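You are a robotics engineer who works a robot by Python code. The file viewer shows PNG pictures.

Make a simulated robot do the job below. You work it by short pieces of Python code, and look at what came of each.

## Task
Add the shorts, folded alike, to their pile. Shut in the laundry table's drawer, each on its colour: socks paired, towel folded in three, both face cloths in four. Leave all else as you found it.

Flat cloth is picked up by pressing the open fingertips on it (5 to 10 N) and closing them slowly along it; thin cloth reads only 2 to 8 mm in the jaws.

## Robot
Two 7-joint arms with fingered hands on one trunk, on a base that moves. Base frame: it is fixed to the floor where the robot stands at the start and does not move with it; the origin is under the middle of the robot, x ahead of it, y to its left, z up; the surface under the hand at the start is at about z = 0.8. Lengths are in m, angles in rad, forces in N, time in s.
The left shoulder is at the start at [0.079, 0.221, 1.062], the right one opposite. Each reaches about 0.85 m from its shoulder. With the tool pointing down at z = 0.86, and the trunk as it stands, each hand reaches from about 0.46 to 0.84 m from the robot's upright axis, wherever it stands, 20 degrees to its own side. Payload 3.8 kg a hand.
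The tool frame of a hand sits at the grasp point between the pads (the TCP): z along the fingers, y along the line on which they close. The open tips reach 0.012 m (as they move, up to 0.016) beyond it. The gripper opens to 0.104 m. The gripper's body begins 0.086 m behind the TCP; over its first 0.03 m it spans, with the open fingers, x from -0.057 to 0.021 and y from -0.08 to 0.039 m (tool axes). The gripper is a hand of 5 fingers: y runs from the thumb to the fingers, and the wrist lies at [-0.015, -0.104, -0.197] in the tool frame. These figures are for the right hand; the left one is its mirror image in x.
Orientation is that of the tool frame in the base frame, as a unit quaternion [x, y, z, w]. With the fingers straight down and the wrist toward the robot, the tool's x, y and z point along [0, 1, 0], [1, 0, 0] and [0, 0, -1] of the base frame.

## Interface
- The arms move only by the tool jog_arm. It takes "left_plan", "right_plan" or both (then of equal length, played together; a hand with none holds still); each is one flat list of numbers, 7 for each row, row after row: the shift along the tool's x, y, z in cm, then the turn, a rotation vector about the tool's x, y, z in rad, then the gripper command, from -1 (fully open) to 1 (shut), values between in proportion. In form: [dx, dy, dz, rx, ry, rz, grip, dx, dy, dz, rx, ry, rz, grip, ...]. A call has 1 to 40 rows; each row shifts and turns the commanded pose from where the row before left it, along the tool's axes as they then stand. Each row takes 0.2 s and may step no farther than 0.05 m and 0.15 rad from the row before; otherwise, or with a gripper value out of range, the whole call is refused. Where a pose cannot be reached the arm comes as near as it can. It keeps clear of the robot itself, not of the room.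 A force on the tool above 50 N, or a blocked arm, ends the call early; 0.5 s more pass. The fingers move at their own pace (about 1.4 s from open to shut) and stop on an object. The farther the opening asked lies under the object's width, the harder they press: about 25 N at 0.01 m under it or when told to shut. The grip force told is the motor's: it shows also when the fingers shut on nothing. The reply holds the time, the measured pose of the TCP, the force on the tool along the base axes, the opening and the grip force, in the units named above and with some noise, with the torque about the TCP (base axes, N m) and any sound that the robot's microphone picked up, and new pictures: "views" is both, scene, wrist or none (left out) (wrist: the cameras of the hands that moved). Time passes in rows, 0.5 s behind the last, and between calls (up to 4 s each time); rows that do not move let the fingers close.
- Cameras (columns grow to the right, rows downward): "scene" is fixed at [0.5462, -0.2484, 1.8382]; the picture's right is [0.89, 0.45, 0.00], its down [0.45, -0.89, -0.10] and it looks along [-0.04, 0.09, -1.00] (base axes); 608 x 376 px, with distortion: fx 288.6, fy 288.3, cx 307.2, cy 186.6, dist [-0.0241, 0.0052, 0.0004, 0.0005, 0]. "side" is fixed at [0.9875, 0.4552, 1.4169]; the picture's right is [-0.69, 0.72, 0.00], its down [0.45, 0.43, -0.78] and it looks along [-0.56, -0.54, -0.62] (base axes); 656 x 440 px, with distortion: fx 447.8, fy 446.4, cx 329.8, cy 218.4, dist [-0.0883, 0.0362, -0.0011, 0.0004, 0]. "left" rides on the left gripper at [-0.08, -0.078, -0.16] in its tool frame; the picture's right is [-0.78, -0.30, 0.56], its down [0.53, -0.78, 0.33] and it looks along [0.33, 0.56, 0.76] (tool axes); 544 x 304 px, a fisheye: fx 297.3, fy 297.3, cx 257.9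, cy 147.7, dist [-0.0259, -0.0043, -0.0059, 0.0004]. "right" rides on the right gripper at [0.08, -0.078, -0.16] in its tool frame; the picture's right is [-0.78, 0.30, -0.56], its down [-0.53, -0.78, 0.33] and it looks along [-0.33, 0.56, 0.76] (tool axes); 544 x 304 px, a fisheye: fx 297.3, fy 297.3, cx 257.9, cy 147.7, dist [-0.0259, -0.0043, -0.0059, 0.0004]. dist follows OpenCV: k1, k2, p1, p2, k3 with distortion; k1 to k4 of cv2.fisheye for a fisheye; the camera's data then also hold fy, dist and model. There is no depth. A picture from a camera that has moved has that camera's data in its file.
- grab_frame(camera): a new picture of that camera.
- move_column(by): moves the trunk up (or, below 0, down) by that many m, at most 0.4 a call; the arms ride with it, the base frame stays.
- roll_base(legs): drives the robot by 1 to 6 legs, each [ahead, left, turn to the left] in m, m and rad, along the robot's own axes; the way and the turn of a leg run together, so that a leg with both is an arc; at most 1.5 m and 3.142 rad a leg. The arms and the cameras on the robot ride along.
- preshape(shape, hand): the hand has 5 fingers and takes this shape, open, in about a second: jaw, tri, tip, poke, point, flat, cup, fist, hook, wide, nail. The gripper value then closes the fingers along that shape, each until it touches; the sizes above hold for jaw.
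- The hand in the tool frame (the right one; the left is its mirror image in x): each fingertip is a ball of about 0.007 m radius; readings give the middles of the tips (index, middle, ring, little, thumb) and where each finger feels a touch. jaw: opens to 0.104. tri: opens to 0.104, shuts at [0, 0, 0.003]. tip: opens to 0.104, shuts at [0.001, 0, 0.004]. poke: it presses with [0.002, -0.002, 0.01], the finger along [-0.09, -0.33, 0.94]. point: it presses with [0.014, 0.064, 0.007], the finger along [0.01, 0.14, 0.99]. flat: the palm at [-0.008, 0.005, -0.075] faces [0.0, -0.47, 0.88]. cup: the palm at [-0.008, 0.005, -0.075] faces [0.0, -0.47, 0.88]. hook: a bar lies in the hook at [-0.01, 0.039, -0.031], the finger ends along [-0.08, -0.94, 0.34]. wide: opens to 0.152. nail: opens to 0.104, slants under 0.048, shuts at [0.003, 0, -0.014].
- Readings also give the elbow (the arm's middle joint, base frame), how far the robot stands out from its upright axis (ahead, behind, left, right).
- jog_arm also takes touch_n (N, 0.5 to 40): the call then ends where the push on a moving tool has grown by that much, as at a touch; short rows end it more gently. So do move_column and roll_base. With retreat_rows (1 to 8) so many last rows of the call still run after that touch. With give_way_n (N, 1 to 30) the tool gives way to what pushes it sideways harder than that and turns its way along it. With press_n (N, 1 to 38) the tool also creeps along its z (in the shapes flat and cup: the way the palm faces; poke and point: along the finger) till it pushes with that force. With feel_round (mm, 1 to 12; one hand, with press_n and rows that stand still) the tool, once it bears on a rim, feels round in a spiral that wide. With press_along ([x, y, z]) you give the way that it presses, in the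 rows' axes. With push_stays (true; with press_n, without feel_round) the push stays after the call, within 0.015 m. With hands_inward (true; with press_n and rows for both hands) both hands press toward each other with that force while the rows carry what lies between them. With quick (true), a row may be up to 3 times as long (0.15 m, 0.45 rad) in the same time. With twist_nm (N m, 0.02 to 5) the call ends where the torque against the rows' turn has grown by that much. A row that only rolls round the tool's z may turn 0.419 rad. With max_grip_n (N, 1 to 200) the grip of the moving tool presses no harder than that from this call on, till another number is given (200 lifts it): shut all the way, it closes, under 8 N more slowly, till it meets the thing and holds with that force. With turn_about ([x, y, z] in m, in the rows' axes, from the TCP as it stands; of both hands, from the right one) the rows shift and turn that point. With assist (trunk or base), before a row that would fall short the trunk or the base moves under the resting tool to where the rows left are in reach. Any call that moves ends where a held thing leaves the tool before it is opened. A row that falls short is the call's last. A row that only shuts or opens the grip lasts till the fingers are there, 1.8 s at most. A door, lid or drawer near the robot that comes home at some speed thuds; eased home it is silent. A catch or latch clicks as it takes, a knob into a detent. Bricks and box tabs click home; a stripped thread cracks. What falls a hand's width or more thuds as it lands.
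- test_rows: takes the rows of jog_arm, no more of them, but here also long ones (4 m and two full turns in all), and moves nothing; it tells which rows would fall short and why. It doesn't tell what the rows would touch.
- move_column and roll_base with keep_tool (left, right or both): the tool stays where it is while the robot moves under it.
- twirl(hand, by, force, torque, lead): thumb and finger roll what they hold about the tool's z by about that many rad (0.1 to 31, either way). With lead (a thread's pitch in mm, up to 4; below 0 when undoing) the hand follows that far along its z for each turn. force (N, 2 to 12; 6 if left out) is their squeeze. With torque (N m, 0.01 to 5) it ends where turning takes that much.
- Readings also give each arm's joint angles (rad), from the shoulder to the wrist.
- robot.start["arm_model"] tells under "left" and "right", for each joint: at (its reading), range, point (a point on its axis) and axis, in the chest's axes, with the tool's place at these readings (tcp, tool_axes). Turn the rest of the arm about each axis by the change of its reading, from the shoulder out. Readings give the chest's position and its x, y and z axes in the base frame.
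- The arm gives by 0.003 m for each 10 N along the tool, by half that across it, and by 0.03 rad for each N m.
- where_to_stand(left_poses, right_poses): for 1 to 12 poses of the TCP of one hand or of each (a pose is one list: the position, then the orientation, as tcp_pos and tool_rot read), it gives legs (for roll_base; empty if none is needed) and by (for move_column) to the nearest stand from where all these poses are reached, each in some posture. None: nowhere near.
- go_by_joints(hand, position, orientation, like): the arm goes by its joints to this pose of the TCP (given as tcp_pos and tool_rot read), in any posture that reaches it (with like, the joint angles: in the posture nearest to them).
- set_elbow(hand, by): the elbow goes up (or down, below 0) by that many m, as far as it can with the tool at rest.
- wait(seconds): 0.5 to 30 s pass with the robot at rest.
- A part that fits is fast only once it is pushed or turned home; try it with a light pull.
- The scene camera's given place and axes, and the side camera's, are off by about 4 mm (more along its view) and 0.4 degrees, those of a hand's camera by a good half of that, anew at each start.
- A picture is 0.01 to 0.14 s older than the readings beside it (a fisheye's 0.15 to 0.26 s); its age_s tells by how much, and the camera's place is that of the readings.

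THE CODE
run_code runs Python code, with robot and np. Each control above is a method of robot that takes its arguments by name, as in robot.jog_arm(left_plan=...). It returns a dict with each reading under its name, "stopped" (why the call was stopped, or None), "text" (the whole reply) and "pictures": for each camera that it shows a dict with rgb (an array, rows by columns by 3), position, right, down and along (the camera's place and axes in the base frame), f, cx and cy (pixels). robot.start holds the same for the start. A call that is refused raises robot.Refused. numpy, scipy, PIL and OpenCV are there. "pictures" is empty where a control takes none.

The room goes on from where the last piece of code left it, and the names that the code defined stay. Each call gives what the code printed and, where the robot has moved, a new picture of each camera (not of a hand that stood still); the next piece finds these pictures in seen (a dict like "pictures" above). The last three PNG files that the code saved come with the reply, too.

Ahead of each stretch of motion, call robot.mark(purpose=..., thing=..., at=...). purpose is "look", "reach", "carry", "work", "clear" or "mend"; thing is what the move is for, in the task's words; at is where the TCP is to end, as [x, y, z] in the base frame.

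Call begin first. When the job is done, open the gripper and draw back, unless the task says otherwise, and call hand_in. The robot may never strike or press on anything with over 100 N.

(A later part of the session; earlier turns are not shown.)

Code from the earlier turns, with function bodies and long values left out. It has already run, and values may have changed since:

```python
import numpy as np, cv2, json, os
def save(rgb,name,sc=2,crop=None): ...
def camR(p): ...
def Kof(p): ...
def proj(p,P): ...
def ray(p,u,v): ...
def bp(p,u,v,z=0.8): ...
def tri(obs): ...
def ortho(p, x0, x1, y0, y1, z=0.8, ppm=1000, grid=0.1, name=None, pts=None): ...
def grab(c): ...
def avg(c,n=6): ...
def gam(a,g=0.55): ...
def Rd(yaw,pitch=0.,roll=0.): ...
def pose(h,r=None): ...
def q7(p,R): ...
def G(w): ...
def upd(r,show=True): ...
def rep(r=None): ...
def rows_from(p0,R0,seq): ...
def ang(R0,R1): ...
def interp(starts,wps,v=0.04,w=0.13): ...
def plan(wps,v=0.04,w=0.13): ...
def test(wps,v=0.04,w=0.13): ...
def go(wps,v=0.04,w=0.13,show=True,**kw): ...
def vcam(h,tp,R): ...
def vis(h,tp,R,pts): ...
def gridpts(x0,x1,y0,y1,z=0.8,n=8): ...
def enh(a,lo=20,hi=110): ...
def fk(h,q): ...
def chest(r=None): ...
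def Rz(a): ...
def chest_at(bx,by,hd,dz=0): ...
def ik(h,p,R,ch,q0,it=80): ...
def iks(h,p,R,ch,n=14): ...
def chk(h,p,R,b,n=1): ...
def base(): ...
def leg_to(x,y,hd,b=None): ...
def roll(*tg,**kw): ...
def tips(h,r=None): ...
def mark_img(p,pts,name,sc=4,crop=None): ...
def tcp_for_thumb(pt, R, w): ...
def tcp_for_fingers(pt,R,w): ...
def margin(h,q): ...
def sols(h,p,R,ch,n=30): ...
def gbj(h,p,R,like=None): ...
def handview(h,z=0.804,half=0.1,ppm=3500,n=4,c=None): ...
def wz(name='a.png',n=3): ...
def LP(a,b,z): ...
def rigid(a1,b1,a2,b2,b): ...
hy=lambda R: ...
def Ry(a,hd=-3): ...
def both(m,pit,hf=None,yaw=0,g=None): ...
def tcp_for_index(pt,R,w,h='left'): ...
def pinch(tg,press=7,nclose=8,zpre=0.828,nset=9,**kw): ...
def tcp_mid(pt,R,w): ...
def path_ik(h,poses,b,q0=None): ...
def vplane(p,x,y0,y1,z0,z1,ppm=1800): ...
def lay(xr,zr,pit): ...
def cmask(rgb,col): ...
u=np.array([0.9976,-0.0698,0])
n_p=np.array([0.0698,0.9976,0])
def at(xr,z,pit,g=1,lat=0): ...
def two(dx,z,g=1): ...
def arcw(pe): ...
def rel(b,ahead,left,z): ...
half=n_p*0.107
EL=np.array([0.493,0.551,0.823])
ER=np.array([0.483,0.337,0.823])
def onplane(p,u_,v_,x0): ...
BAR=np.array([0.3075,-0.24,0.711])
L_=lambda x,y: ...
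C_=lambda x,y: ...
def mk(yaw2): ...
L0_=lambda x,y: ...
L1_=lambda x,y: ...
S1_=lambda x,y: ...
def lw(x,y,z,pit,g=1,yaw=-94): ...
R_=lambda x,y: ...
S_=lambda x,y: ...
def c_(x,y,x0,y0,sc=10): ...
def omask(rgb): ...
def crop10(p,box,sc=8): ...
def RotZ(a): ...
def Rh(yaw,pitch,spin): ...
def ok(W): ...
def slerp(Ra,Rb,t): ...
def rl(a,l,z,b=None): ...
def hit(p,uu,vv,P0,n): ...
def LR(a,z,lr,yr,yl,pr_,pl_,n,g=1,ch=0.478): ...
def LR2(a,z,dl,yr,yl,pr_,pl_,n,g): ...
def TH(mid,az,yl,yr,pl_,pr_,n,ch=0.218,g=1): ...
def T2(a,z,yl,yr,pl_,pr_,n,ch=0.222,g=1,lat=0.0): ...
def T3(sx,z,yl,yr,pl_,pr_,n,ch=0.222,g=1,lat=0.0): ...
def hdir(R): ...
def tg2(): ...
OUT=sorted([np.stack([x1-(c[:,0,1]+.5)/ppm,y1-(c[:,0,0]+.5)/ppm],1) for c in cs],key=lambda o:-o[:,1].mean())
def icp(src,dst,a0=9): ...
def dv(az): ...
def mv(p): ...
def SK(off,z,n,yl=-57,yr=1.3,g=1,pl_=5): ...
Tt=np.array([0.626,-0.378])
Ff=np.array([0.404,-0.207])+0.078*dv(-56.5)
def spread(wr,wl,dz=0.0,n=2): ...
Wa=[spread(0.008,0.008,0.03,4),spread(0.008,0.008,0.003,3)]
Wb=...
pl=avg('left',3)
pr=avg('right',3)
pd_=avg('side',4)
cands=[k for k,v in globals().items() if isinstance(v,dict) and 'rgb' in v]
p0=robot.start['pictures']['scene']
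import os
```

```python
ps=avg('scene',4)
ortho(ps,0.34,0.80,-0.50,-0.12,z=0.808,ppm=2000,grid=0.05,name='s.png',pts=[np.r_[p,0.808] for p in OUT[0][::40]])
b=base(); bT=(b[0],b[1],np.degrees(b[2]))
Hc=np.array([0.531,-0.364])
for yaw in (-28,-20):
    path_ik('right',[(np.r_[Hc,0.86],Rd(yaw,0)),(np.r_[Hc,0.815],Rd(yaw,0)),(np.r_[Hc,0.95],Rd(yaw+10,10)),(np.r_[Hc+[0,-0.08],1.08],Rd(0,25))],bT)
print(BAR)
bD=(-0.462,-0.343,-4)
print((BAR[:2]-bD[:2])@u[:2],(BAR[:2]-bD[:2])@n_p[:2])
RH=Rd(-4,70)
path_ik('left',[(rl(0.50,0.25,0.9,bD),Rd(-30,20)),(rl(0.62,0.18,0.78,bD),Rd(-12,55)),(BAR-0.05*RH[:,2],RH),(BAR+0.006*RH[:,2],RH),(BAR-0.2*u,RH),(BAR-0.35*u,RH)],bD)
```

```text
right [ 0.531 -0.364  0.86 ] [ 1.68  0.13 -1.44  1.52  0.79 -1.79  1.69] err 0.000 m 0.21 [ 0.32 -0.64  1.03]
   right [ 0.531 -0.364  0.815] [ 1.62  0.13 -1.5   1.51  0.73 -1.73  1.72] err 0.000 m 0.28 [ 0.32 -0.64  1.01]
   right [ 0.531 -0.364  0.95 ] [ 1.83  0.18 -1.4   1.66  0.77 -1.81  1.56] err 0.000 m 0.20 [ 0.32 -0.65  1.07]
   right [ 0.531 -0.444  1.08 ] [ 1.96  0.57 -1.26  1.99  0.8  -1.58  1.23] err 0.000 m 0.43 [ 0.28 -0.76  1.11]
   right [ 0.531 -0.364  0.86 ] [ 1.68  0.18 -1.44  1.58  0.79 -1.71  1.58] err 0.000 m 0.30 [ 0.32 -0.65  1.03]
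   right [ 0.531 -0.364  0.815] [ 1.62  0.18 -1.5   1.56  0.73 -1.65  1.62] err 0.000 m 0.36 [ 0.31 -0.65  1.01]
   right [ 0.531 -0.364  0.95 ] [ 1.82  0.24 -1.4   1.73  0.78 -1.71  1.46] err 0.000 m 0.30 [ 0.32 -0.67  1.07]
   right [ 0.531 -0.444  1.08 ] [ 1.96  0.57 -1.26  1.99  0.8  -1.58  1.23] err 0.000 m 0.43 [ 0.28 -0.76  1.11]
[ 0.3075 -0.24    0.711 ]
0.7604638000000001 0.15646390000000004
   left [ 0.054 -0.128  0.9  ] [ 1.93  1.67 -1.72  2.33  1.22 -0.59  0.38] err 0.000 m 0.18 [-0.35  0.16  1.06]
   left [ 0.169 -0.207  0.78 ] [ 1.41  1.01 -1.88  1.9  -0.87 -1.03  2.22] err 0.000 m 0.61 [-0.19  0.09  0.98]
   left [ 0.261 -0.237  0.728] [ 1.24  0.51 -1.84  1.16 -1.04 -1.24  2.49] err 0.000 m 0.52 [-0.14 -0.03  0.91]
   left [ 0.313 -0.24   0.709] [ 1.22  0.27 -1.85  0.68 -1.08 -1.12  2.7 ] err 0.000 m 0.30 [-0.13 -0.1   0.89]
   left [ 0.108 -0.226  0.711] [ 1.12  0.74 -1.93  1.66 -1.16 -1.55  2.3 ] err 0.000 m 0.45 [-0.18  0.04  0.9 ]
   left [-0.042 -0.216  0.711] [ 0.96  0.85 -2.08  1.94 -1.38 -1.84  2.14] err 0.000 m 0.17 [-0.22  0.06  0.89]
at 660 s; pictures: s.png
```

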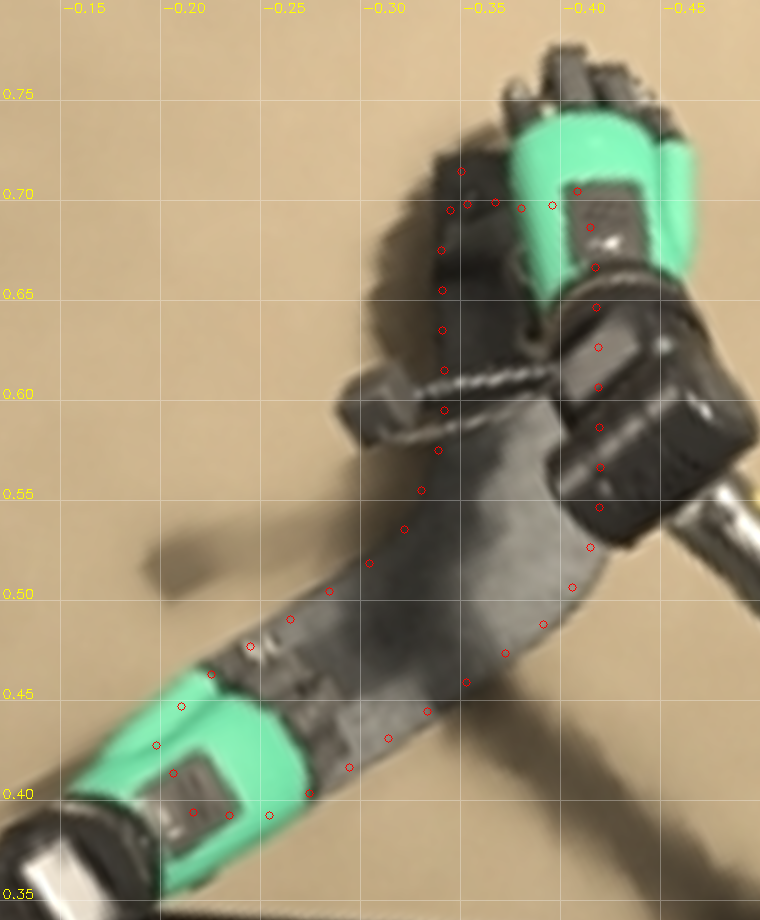

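```python
Hc=np.array([0.528,-0.361]); RHs=Rd(-28,1); w=0.066
W=[{'left':(np.array([0.45,-0.16,0.91]),Rd(-46,10),G(0.05)),'right':(np.array([0.60,-0.372,0.875]),Rd(-14,2),G(0.08)),'n':4},
   {'left':(np.array([0.50,-0.10,0.92]),Rd(-32,22),G(0.034)),'right':(np.r_[Hc,0.85],RHs,G(w)),'n':4}]
if ok(W):
    robot.mark(purpose='reach',thing='socks (pair, at the heel)',at=np.r_[Hc,0.815].tolist())
    r=go(W)
    pr=avg('right',3); ps=avg('scene',3)
    ortho(pr,0.44,0.66,-0.46,-0.24,z=0.808,ppm=3500,grid=0.02,name='r.png',pts=[np.r_[Hc,0.808],np.r_[Hc+0.041*dv(-28),0.808],np.r_[Hc-0.041*dv(-28),0.808]])
    ortho(ps,0.34,0.80,-0.50,-0.12,z=0.808,ppm=2000,grid=0.05,name='s.png');
```

```text
t 661.8 stopped: None base [-0.0363, -0.3831, -0.068] chest [0.0053, -0.3916, 1.0702]
  left [ 0.4985 -0.0988  0.9194] yaw -31.9 z [ 0.32 -0.2  -0.93] F [0.6, -0.5, -0.3] w 0.0332 gf 0.1 elb [0.0542, 0.1228, 1.0581]
  right [ 0.527  -0.3614  0.8511] yaw -28.0 z [ 0.01  0.   -1.  ] F [-0.7, 0.2, 0.0] w 0.0677 gf 0.2 elb [0.3179, -0.6364, 1.0269]
   | left joints allow a turn about the tool's z of: [3.142, -2.793]
   | right joints allow a turn about the tool's z of: [1.222, -2.967]
at 662 s; pictures: scene, right, left, side, r.png, s.png
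```

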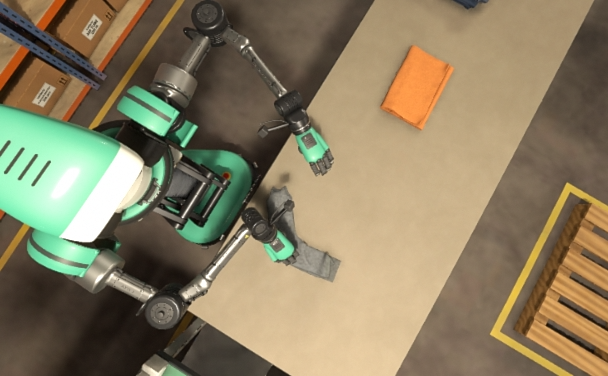

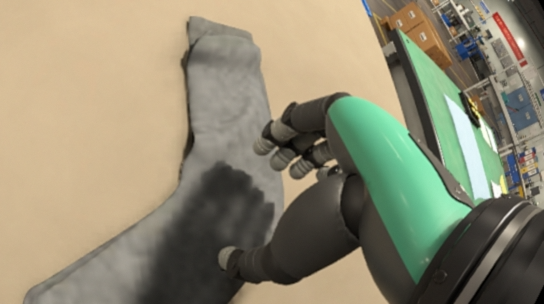

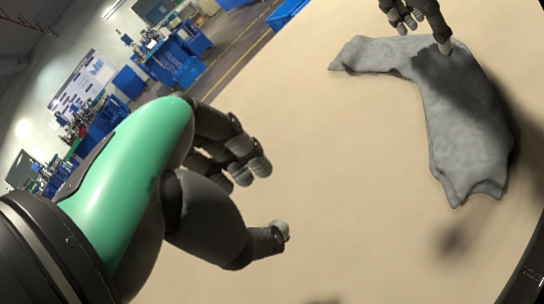

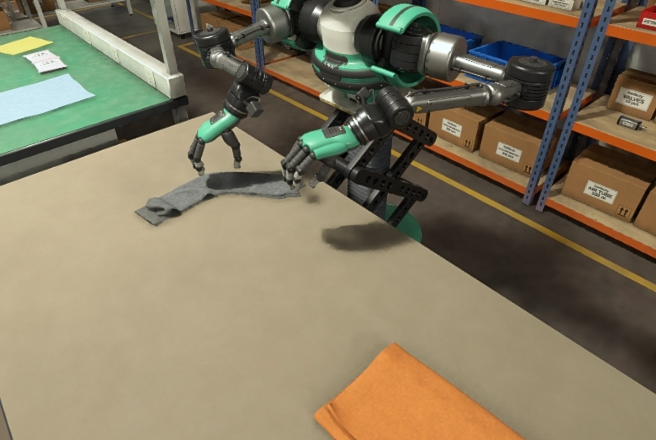

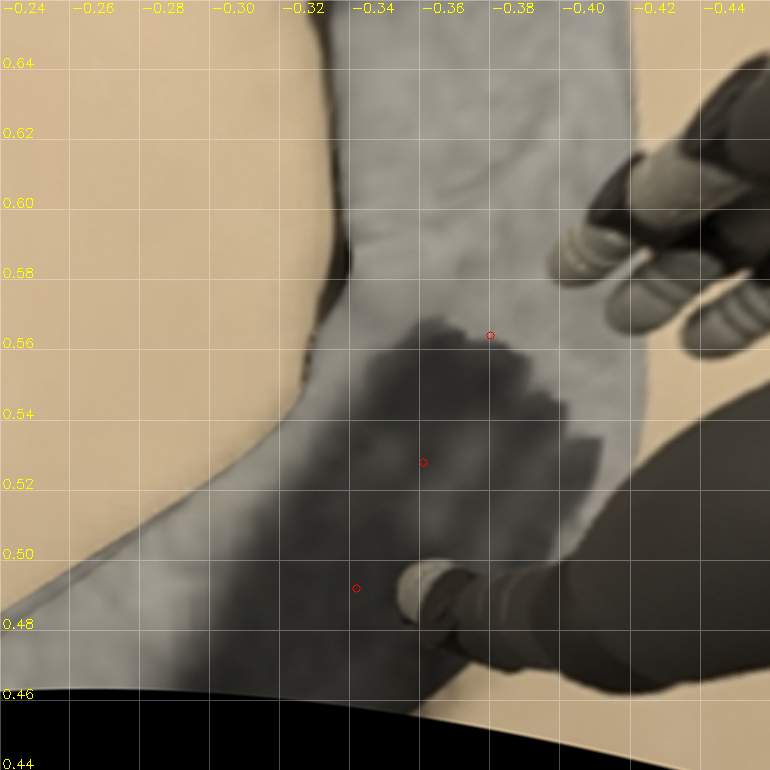

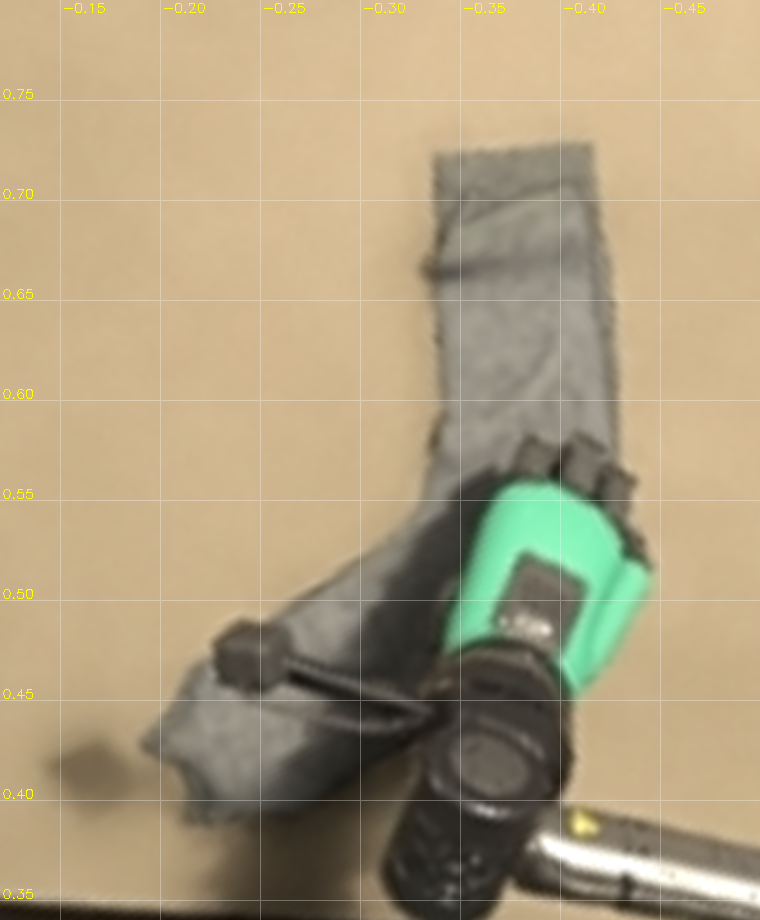

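```python
r=pinch({'right':(np.array([0.528,-0.362]),RHs,0.0)},press=8,nclose=9,zpre=0.824,nset=6,max_grip_n=20)
PR,RRc=pose('right')
robot.mark(purpose='carry',thing='socks (pair)',at=(PR+[0,0,0.26]).tolist())
r=go([{'right':(PR+[0,0,0.06],RRc,1),'n':4}],max_grip_n=20)
pl=avg('left',3); pr=avg('right',3); pd_=avg('side',3)
save(gam(pl['rgb'],0.6),'l.png',5,crop=(310,0,544,220)); save(gam(pr['rgb'],0.55),'r.png',3,crop=(0,0,400,304))
save(gam(pd_['rgb'],0.7),'d.png',7,crop=(120,120,320,240))
```

```text
pressed {'right': (array([ 0.5278, -0.3623,  0.8142]), [-0.5, 0.0, 7.3], [0.04, 0.09, 0.0])} None
t 667.2 stopped: None base [-0.0363, -0.3831, -0.068] chest [0.0047, -0.3917, 1.0709]
  left [ 0.4974 -0.0991  0.9206] yaw -32.1 z [ 0.32 -0.2  -0.93] F [0.5, 0.0, 0.5] w 0.0335 gf 0.1 elb [0.0555, 0.1214, 1.0562]
  right [ 0.5279 -0.3619  0.8136] yaw -28.2 z [ 0.02 -0.01 -1.  ] F [0.7, -0.7, 8.1] w 0.0132 gf 20.4 elb [0.316, -0.6334, 1.0063]
   | right joints allow a turn about the tool's z of: [1.047, -2.793]
t 668.6 stopped: None base [-0.0364, -0.3831, -0.068] chest [0.0053, -0.3916, 1.0709]
  left [ 0.4979 -0.0989  0.9204] yaw -32.1 z [ 0.32 -0.2  -0.93] F [-0.2, 0.3, -0.1] w 0.0335 gf 0.1 elb [0.0555, 0.1214, 1.0562]
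  right [ 0.5295 -0.3645  0.8703] yaw -28.1 z [ 0.01 -0.01 -1.  ] F [0.3, -1.1, -0.5] w 0.01 gf 20.1 elb [0.3178, -0.6365, 1.0297]
   | right joints allow a turn about the tool's z of: [1.047, -2.967]
at 669 s; pictures: scene, right, side, l.png, r.png, d.png
```

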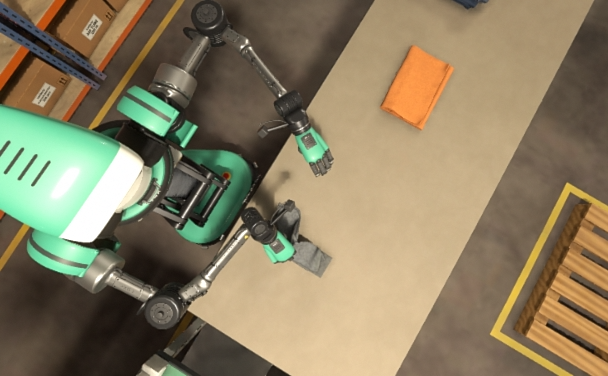

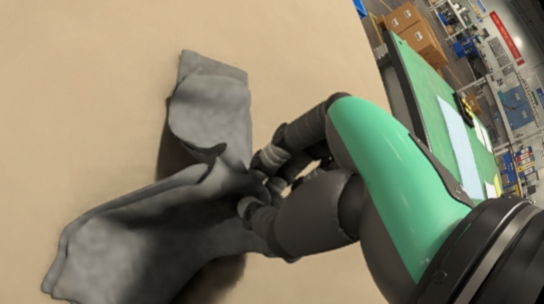

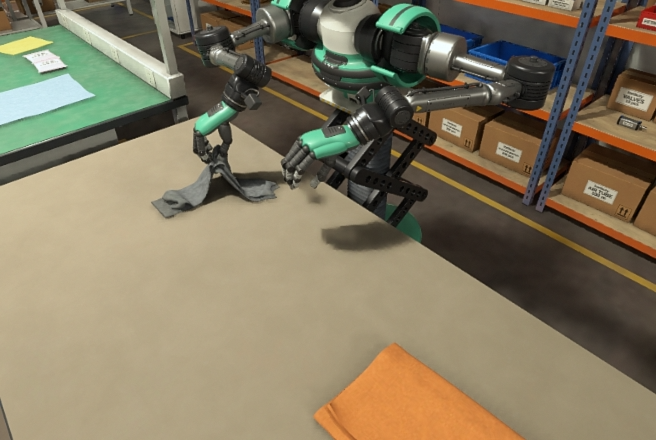

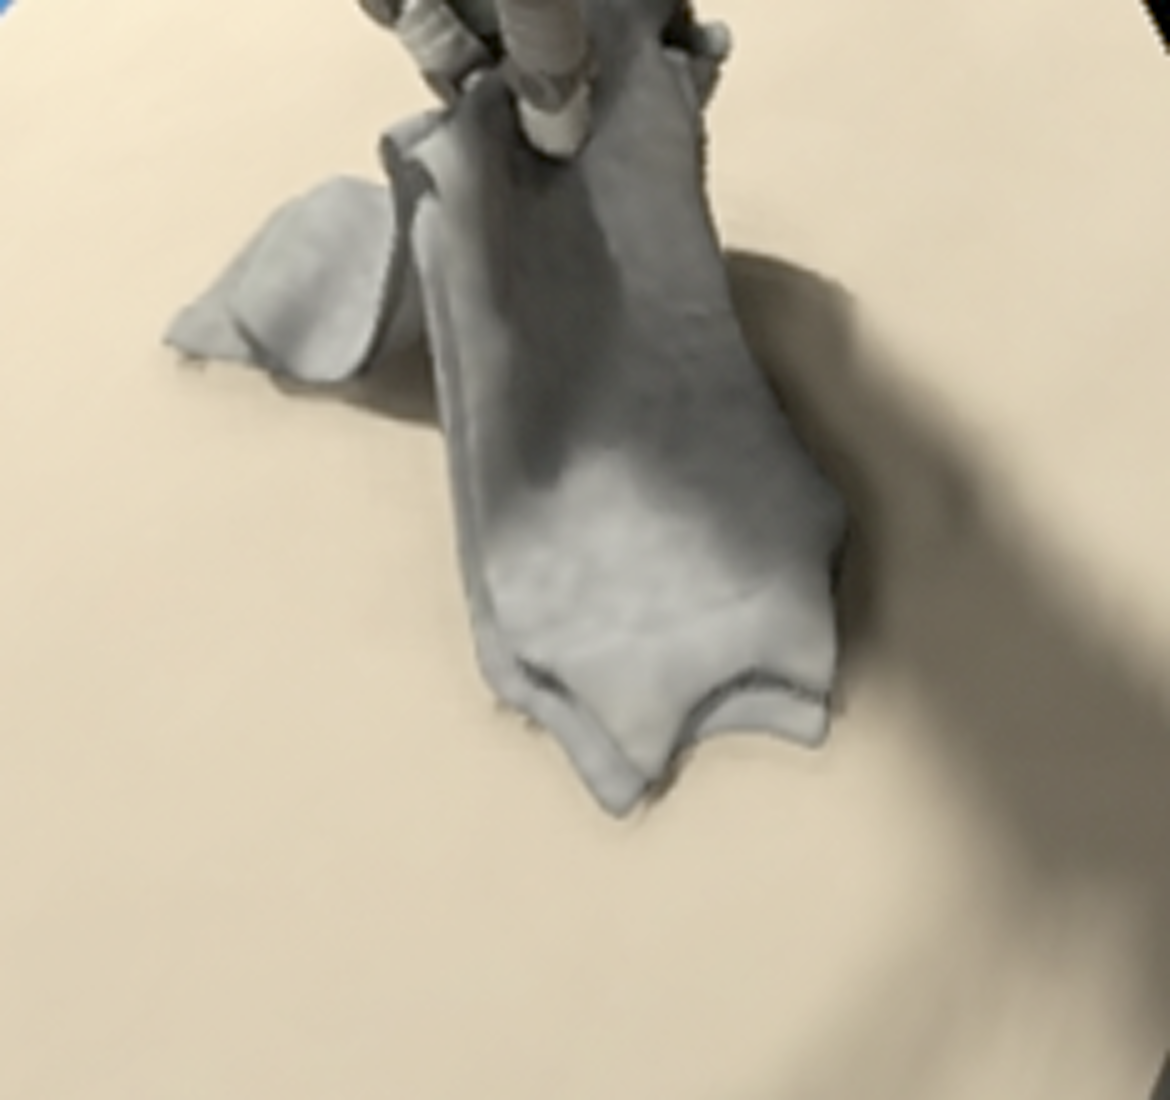

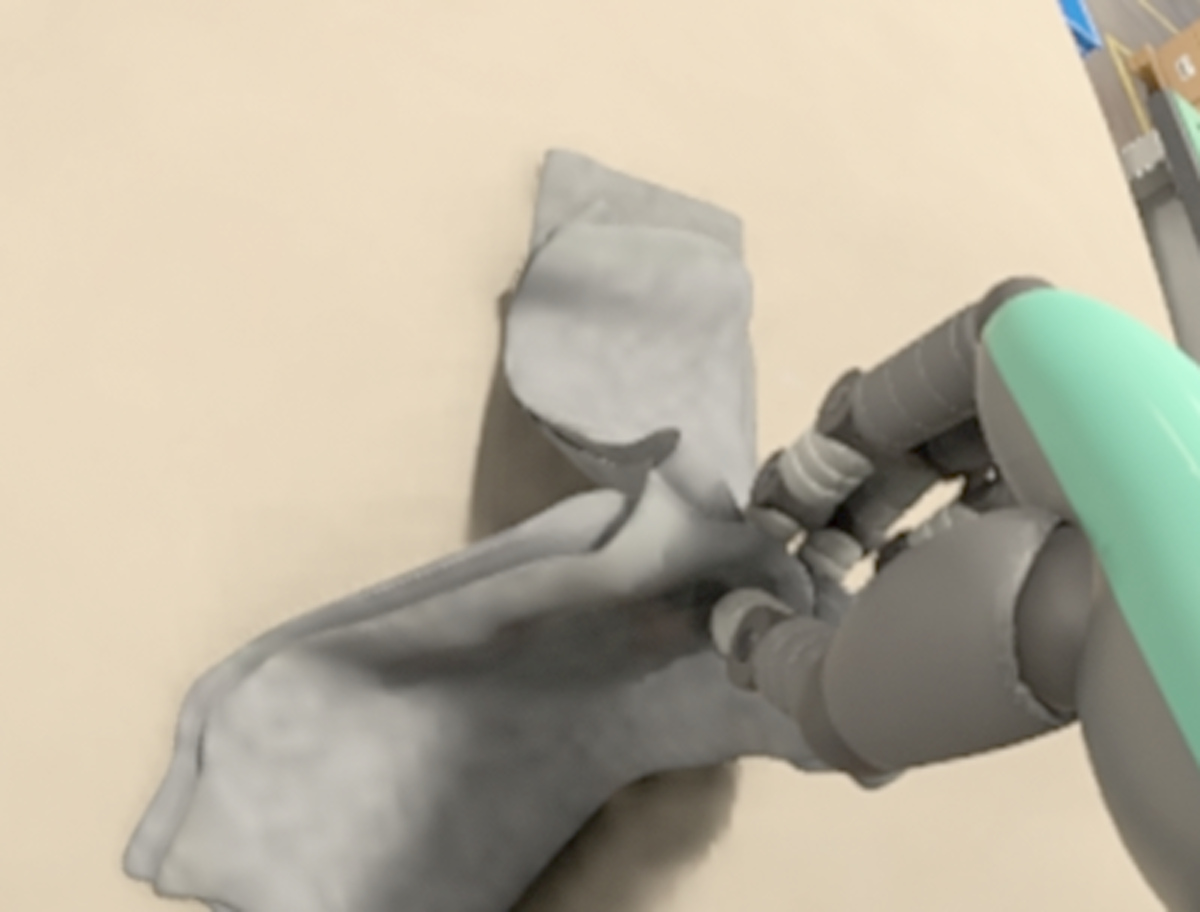

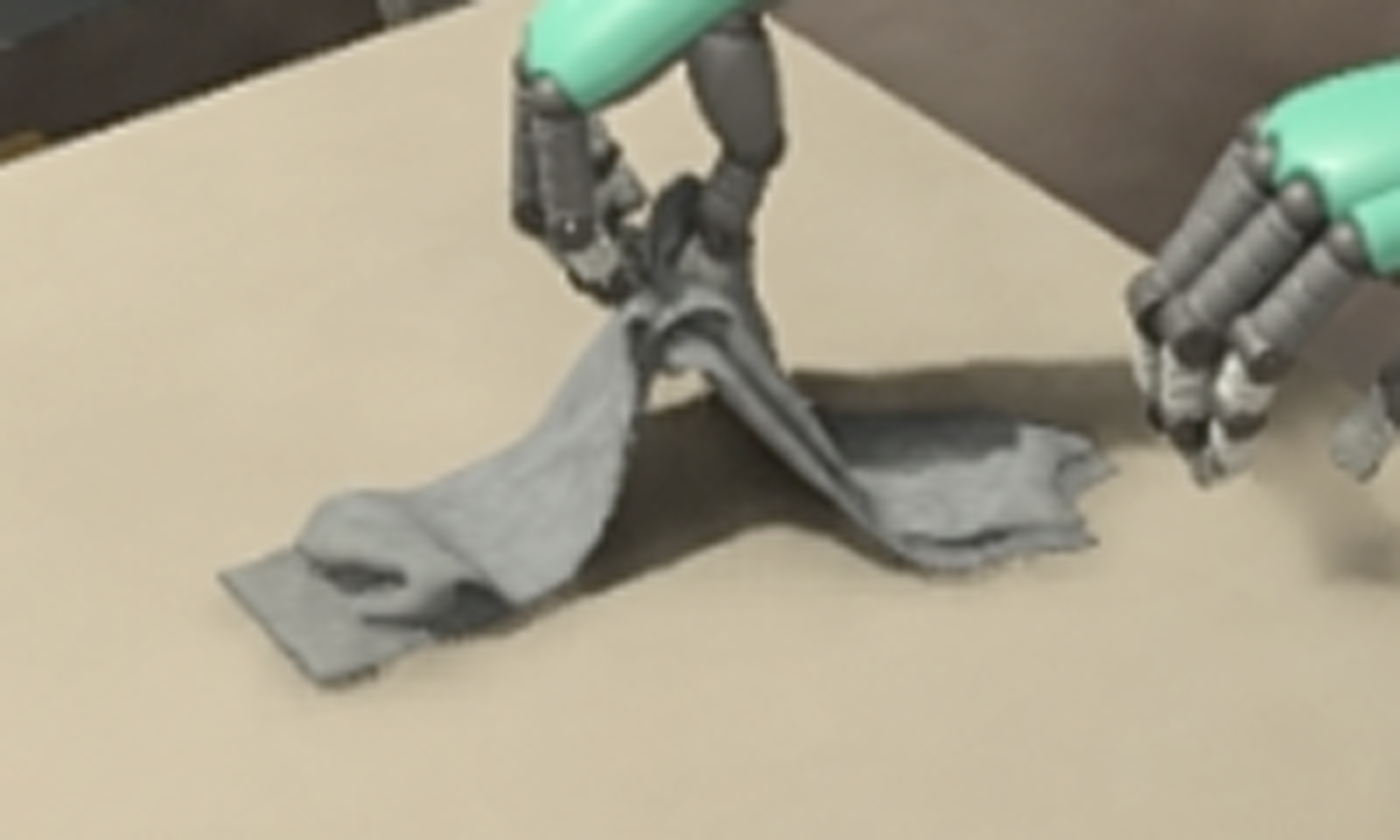

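```python
W=[{'right':(np.array([0.54,-0.35,0.97]),Rd(-24,4,-6),1),'n':5},{'right':(np.array([0.555,-0.37,1.04]),Rd(-18,10,-12),1),'n':4},{'right':(np.array([0.55,-0.46,1.07]),Rd(-6,15,-15),1),'n':5}]
if ok(W): r=go(W,max_grip_n=20)
pl=avg('left',3); pr=avg('right',3); pd_=avg('side',3)
save(gam(pl['rgb'],0.6),'l.png',4,crop=(280,0,544,220)); save(gam(pr['rgb'],0.55),'r.png',3,crop=(0,0,400,304))
save(gam(pd_['rgb'],0.6),'d.png',7,crop=(120,20,280,180))
```

```text
t 672.1 stopped: None base [-0.0364, -0.3831, -0.068] chest [0.0045, -0.3904, 1.0717]
  left [ 0.498  -0.0996  0.921 ] yaw -32.1 z [ 0.32 -0.2  -0.93] F [0.6, 0.1, -0.1] w 0.0335 gf 0.0 elb [0.0561, 0.1222, 1.0578]
  right [ 0.5521 -0.4607  1.0698] yaw -6.0 z [ 0.22 -0.28 -0.93] F [0.4, -0.1, -0.6] w 0.01 gf 20.1 elb [0.2845, -0.7123, 1.1646]
   | right joints allow a turn about the tool's z of: [1.571, -2.443]
at 673 s; pictures: scene, right, side, l.png, r.png, d.png
```

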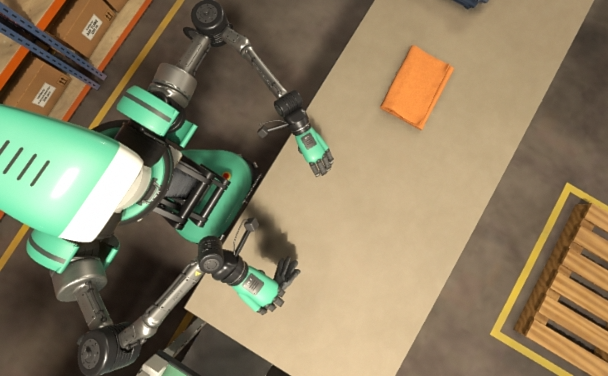

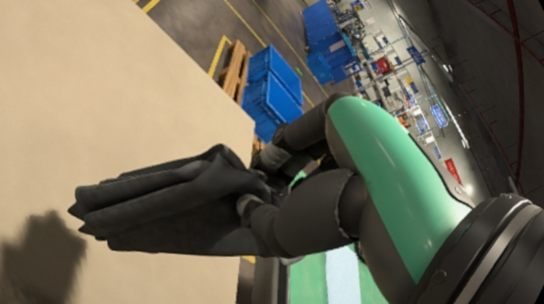

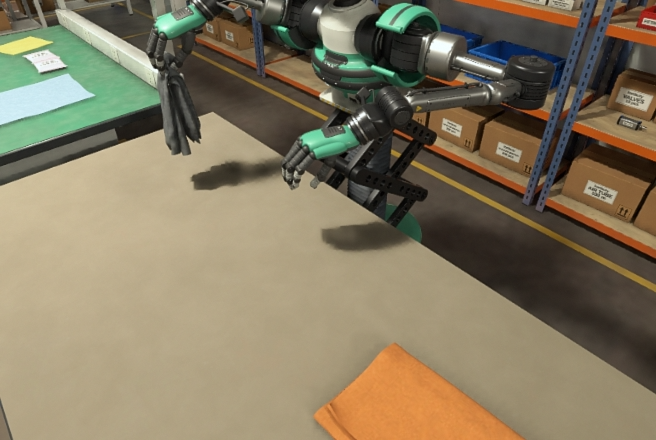

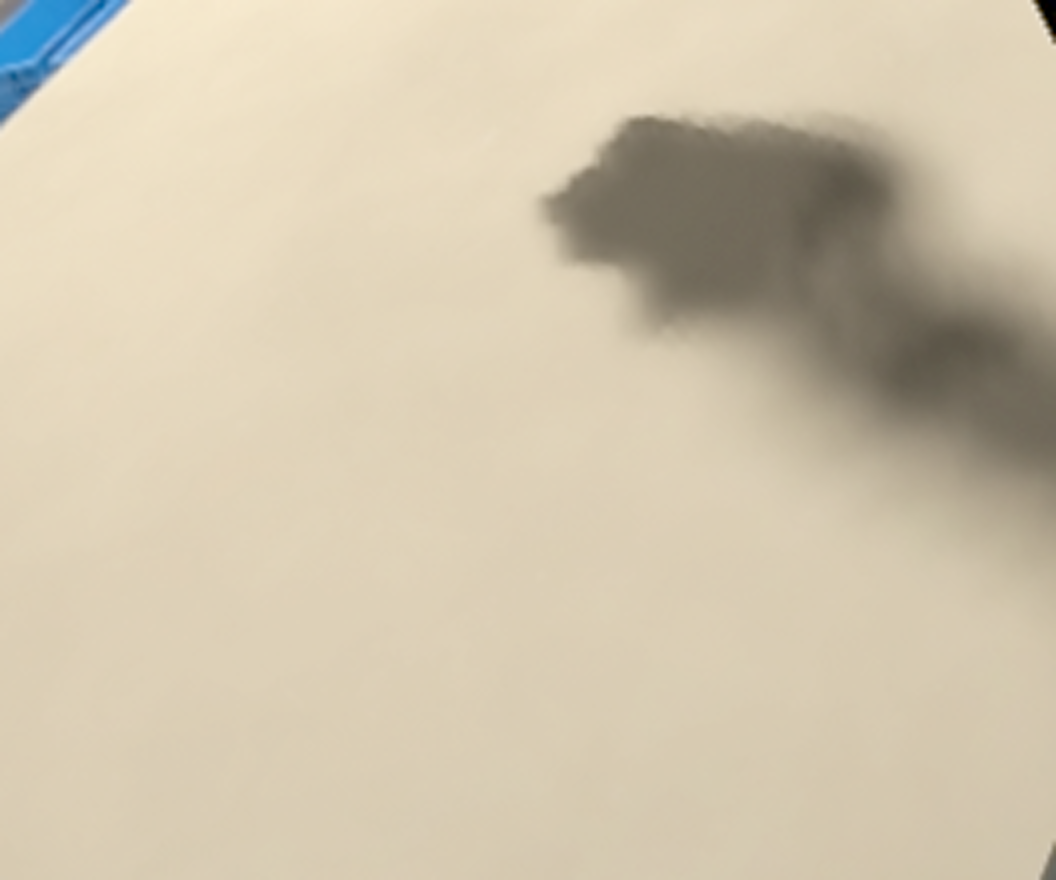

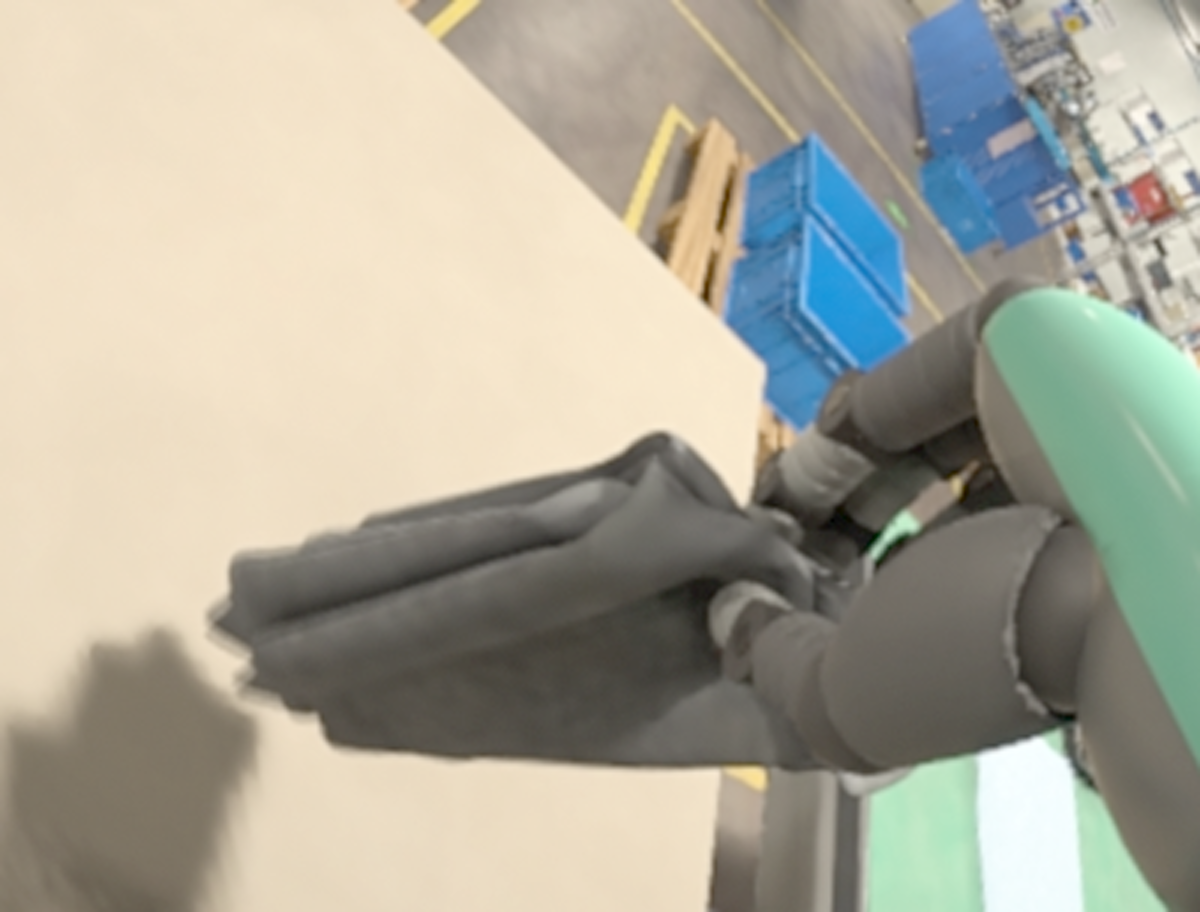

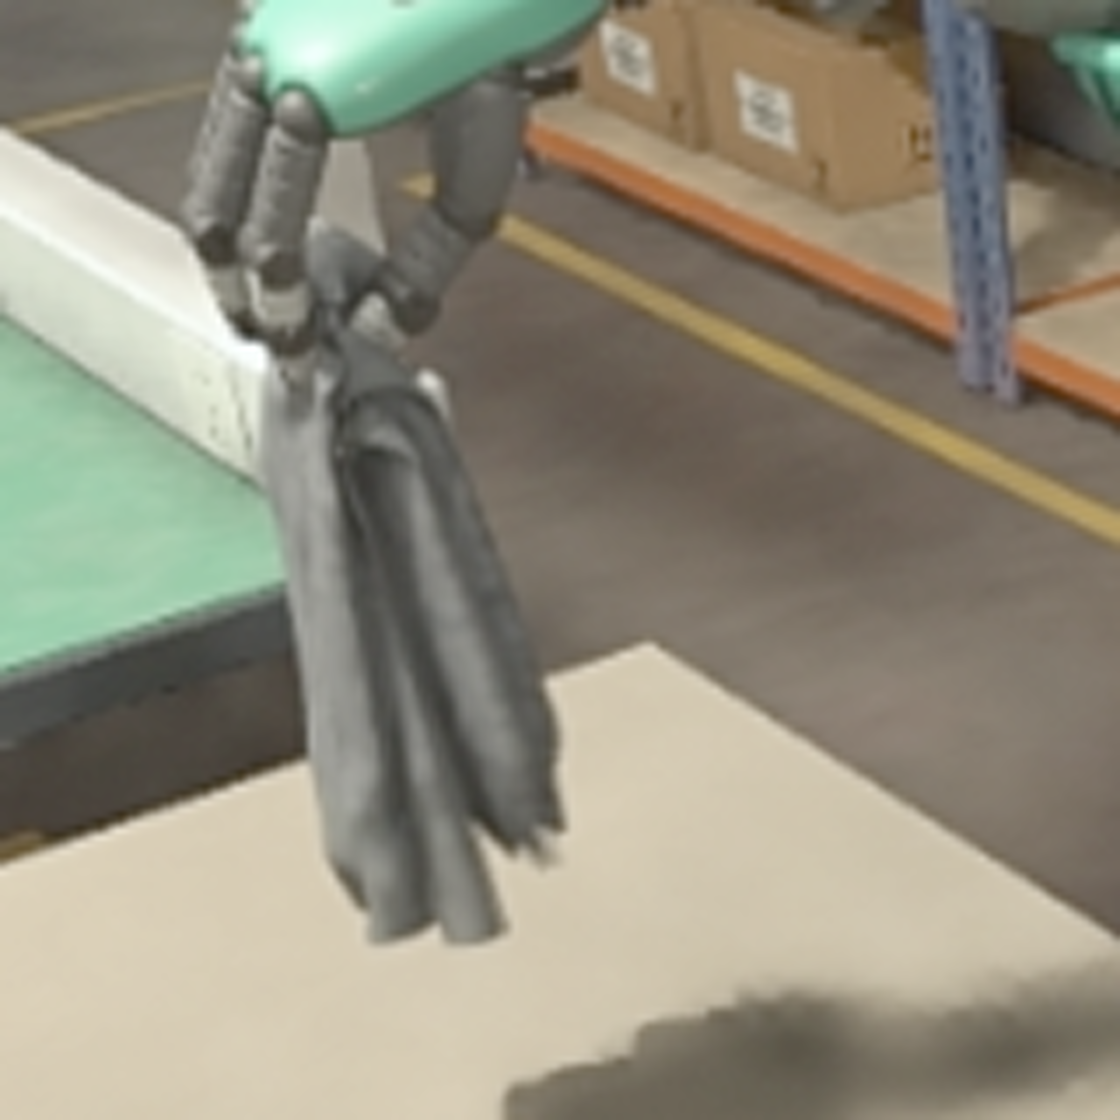

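```python
robot.mark(purpose='reach',thing='drawer handle',at=BAR.tolist())
r=roll(bD)
b=base(); bT=(b[0],b[1],np.degrees(b[2]))
RH=Rd(-4,70)
W=[{'left':(rl(0.60,0.21,0.80),Rd(-14,52),G(0.034)),'n':5},{'left':(BAR-0.075*RH[:,2]+[0,0,-0.012],RH,G(0.034)),'n':5}]
if ok(W+[{'left':(BAR+0.006*RH[:,2],RH,G(0.034)),'n':4},{'left':(BAR+0.006*RH[:,2]-0.35*u,RH,1),'n':20}]):
    r=go(W)
    pl=avg('left',3); ps=avg('scene',3)
    mark_img(pl,[BAR,BAR+0.05*n_p,BAR-0.05*n_p],'l.png',3)
    ortho(ps,0.2,0.42,-0.40,-0.10,z=0.711,ppm=3000,grid=0.05,name='s.png',pts=[BAR])
```

```text
t 676.3 stopped: None base [-0.4587, -0.3389, -0.09] chest [-0.4212, -0.3459, 1.0715]
  left [ 0.078  -0.0664  0.9218] yaw -33.3 z [ 0.31 -0.21 -0.93] F [0.9, 1.0, 0.1] w 0.0335 gf 0.0 elb [-0.3639, 0.1649, 1.0566]
  right [ 0.123  -0.4271  1.071 ] yaw -7.1 z [ 0.22 -0.29 -0.93] F [0.9, 0.4, -0.7] w 0.01 gf 19.9 elb [-0.1464, -0.6709, 1.1654]
t 679.5 stopped: None base [-0.4583, -0.339, -0.09] chest [-0.4192, -0.3465, 1.0718]
  left [ 0.2399 -0.2358  0.7234] yaw -3.4 z [ 0.94 -0.06 -0.34] F [0.1, -0.8, 0.1] w 0.0335 gf 0.1 elb [-0.1263, -0.0241, 0.927]
  right [ 0.1244 -0.4287  1.0693] yaw -7.1 z [ 0.22 -0.29 -0.93] F [-0.4, 0.2, -0.7] w 0.01 gf 20.5 elb [-0.1479, -0.6709, 1.1682]
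   | left joints allow a turn about the tool's z of: [2.094, -2.967]
at 680 s; pictures: scene, right, left, side, l.png, s.png
```

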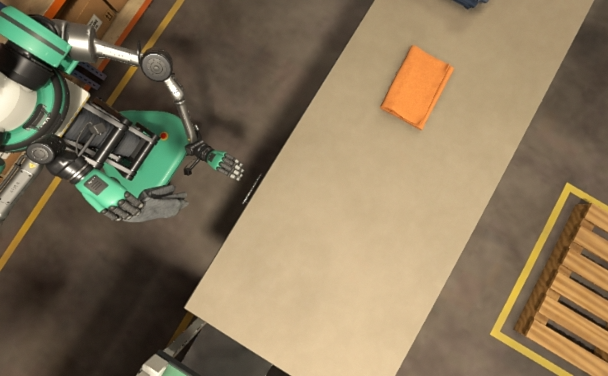

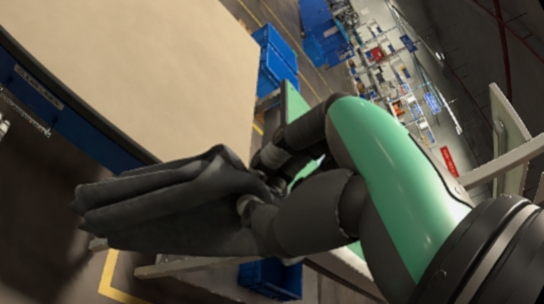

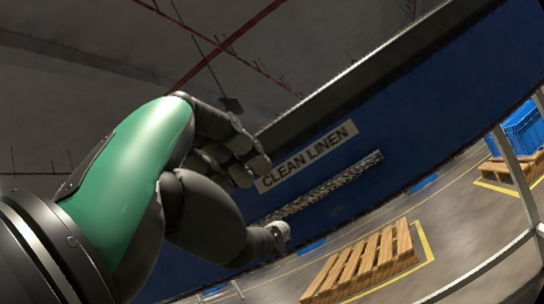

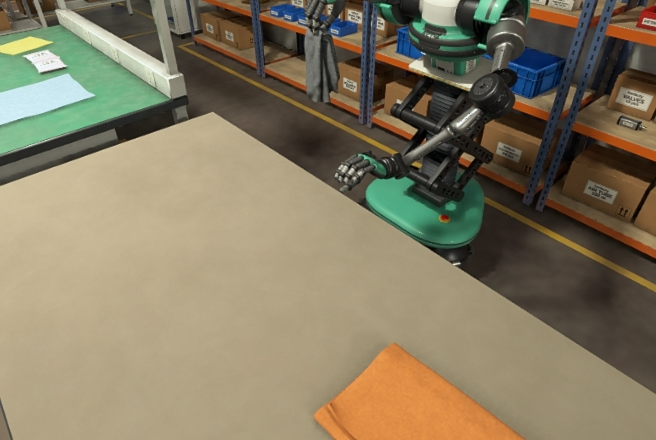

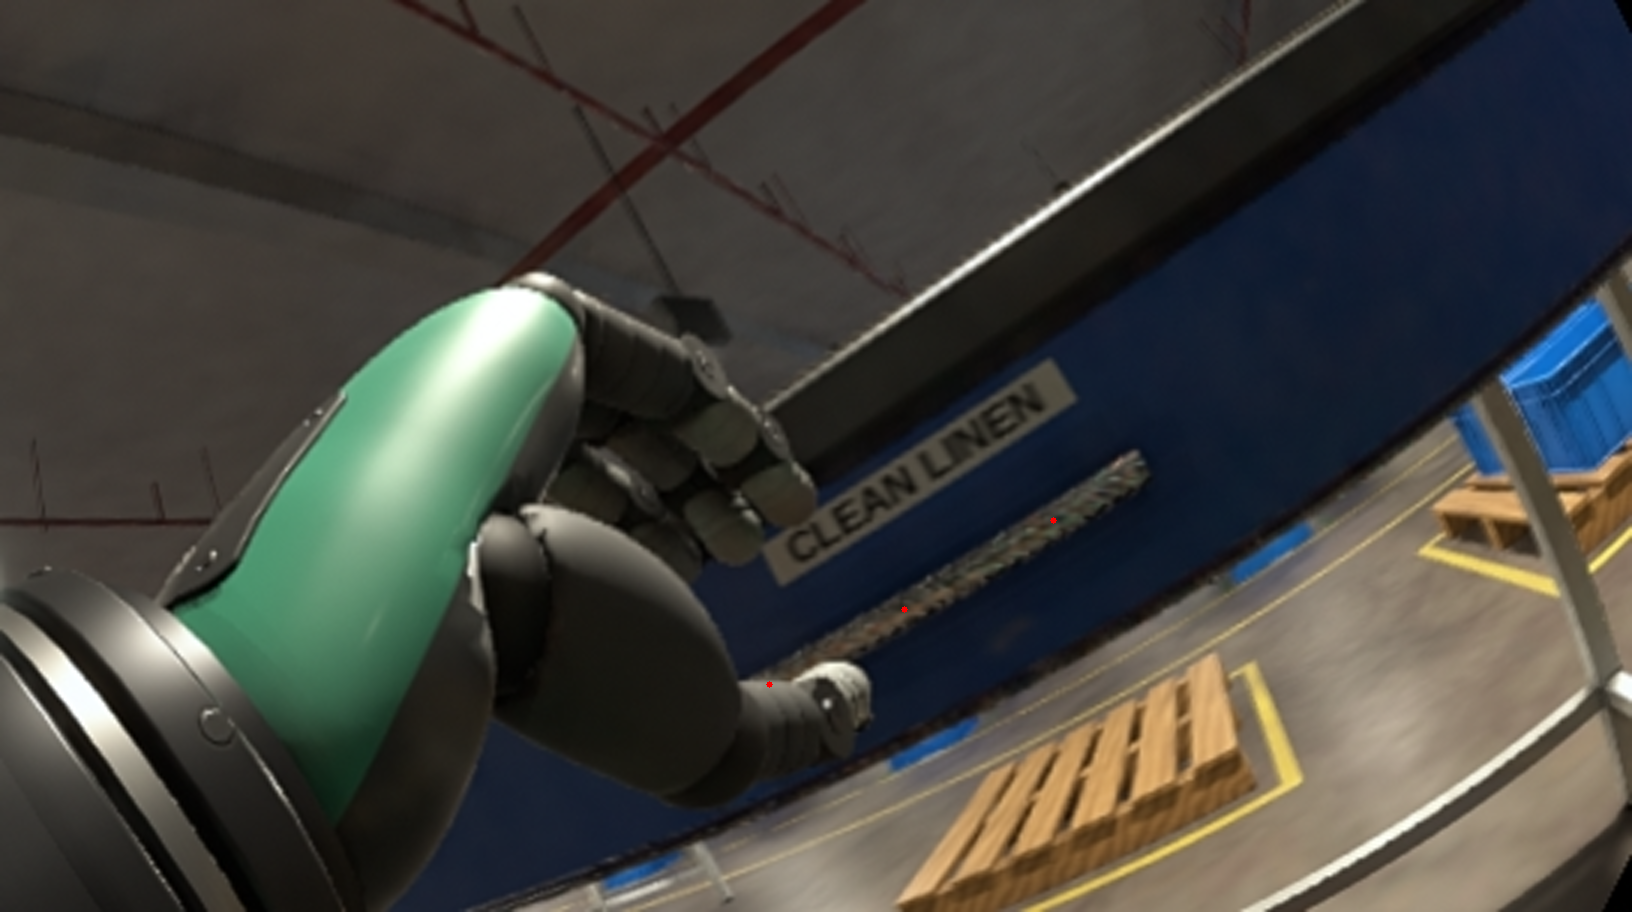

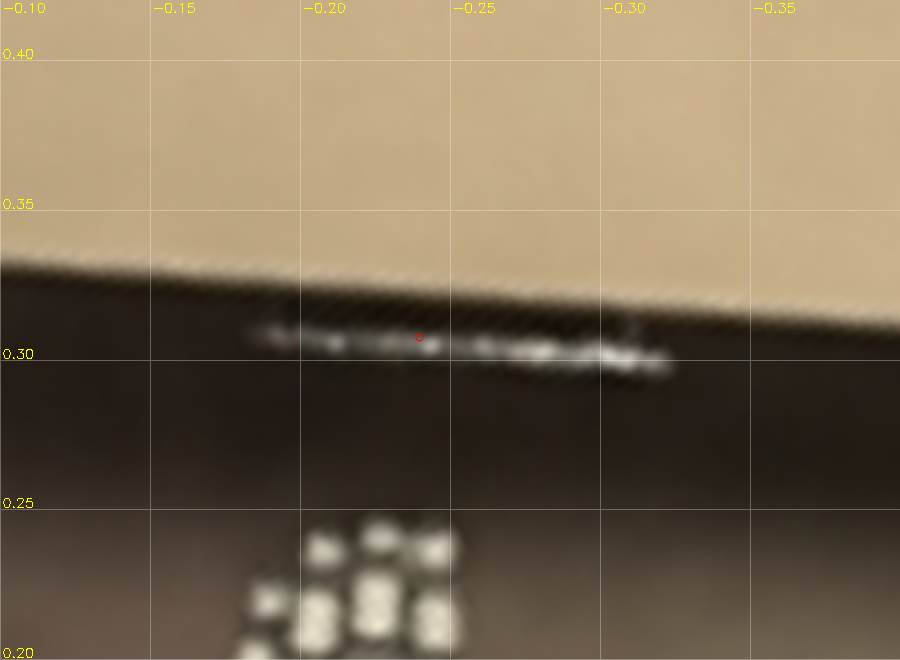

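```python
BARL=BAR-0.027*n_p; PG=BARL+0.006*RH[:,2]
W=[{'left':(PG-0.03*RH[:,2]+[0,0,-0.004],RH,G(0.034)),'n':3},{'left':(PG,RH,G(0.034)),'n':3},{'left':(PG,RH,1),'n':1},{'left':(PG,RH,1),'n':2}]
if ok(W):
    r=go(W,max_grip_n=30)
    print(r['left_fingertips'])
    if r['stopped'] is None and r['left_grip_width']>0.004:
        robot.mark(purpose='work',thing='drawer (open)',at=(PG-0.35*u).tolist())
        r=go([{'left':(PG-0.02*u,RH,1),'n':3},{'left':(PG-0.33*u,RH,1),'n':16},{'left':(PG-0.35*u,RH,1),'n':3}],give_way_n=8,max_grip_n=30)
```

```text
t 685.0 stopped: None base [-0.4583, -0.339, -0.09] chest [-0.4191, -0.3465, 1.0726]
  left [ 0.3122 -0.2665  0.7096] yaw -6.2 z [ 0.94 -0.06 -0.34] F [5.0, -0.5, 0.1] w 0.0011 gf 24.9 elb [-0.1161, -0.1079, 0.9007]
  right [ 0.1242 -0.4267  1.0678] yaw -7.1 z [ 0.22 -0.29 -0.93] F [0.5, 0.1, -0.7] w 0.01 gf 19.8 elb [-0.1479, -0.6709, 1.1682]
   | left_touch: [[-0.0066, 0.0016, -0.0033], [0.0111, 0.0019, -0.0017], [0.0279, 0.0018, -0.0031], [0.0411, 0.0018, -0.0096], [-0.0011, -0.0065, -0.0041]]
   | left joints allow a turn about the tool's z of: [2.269, -2.618]
[[-0.0059, 0.0031, 0.0027], [0.0113, 0.0026, 0.0016], [0.0281, 0.0047, -0.0005], [0.0425, 0.0053, -0.0121], [-0.0006, -0.0082, 0.0023]]
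at 685 s; pictures: scene, left, side
```

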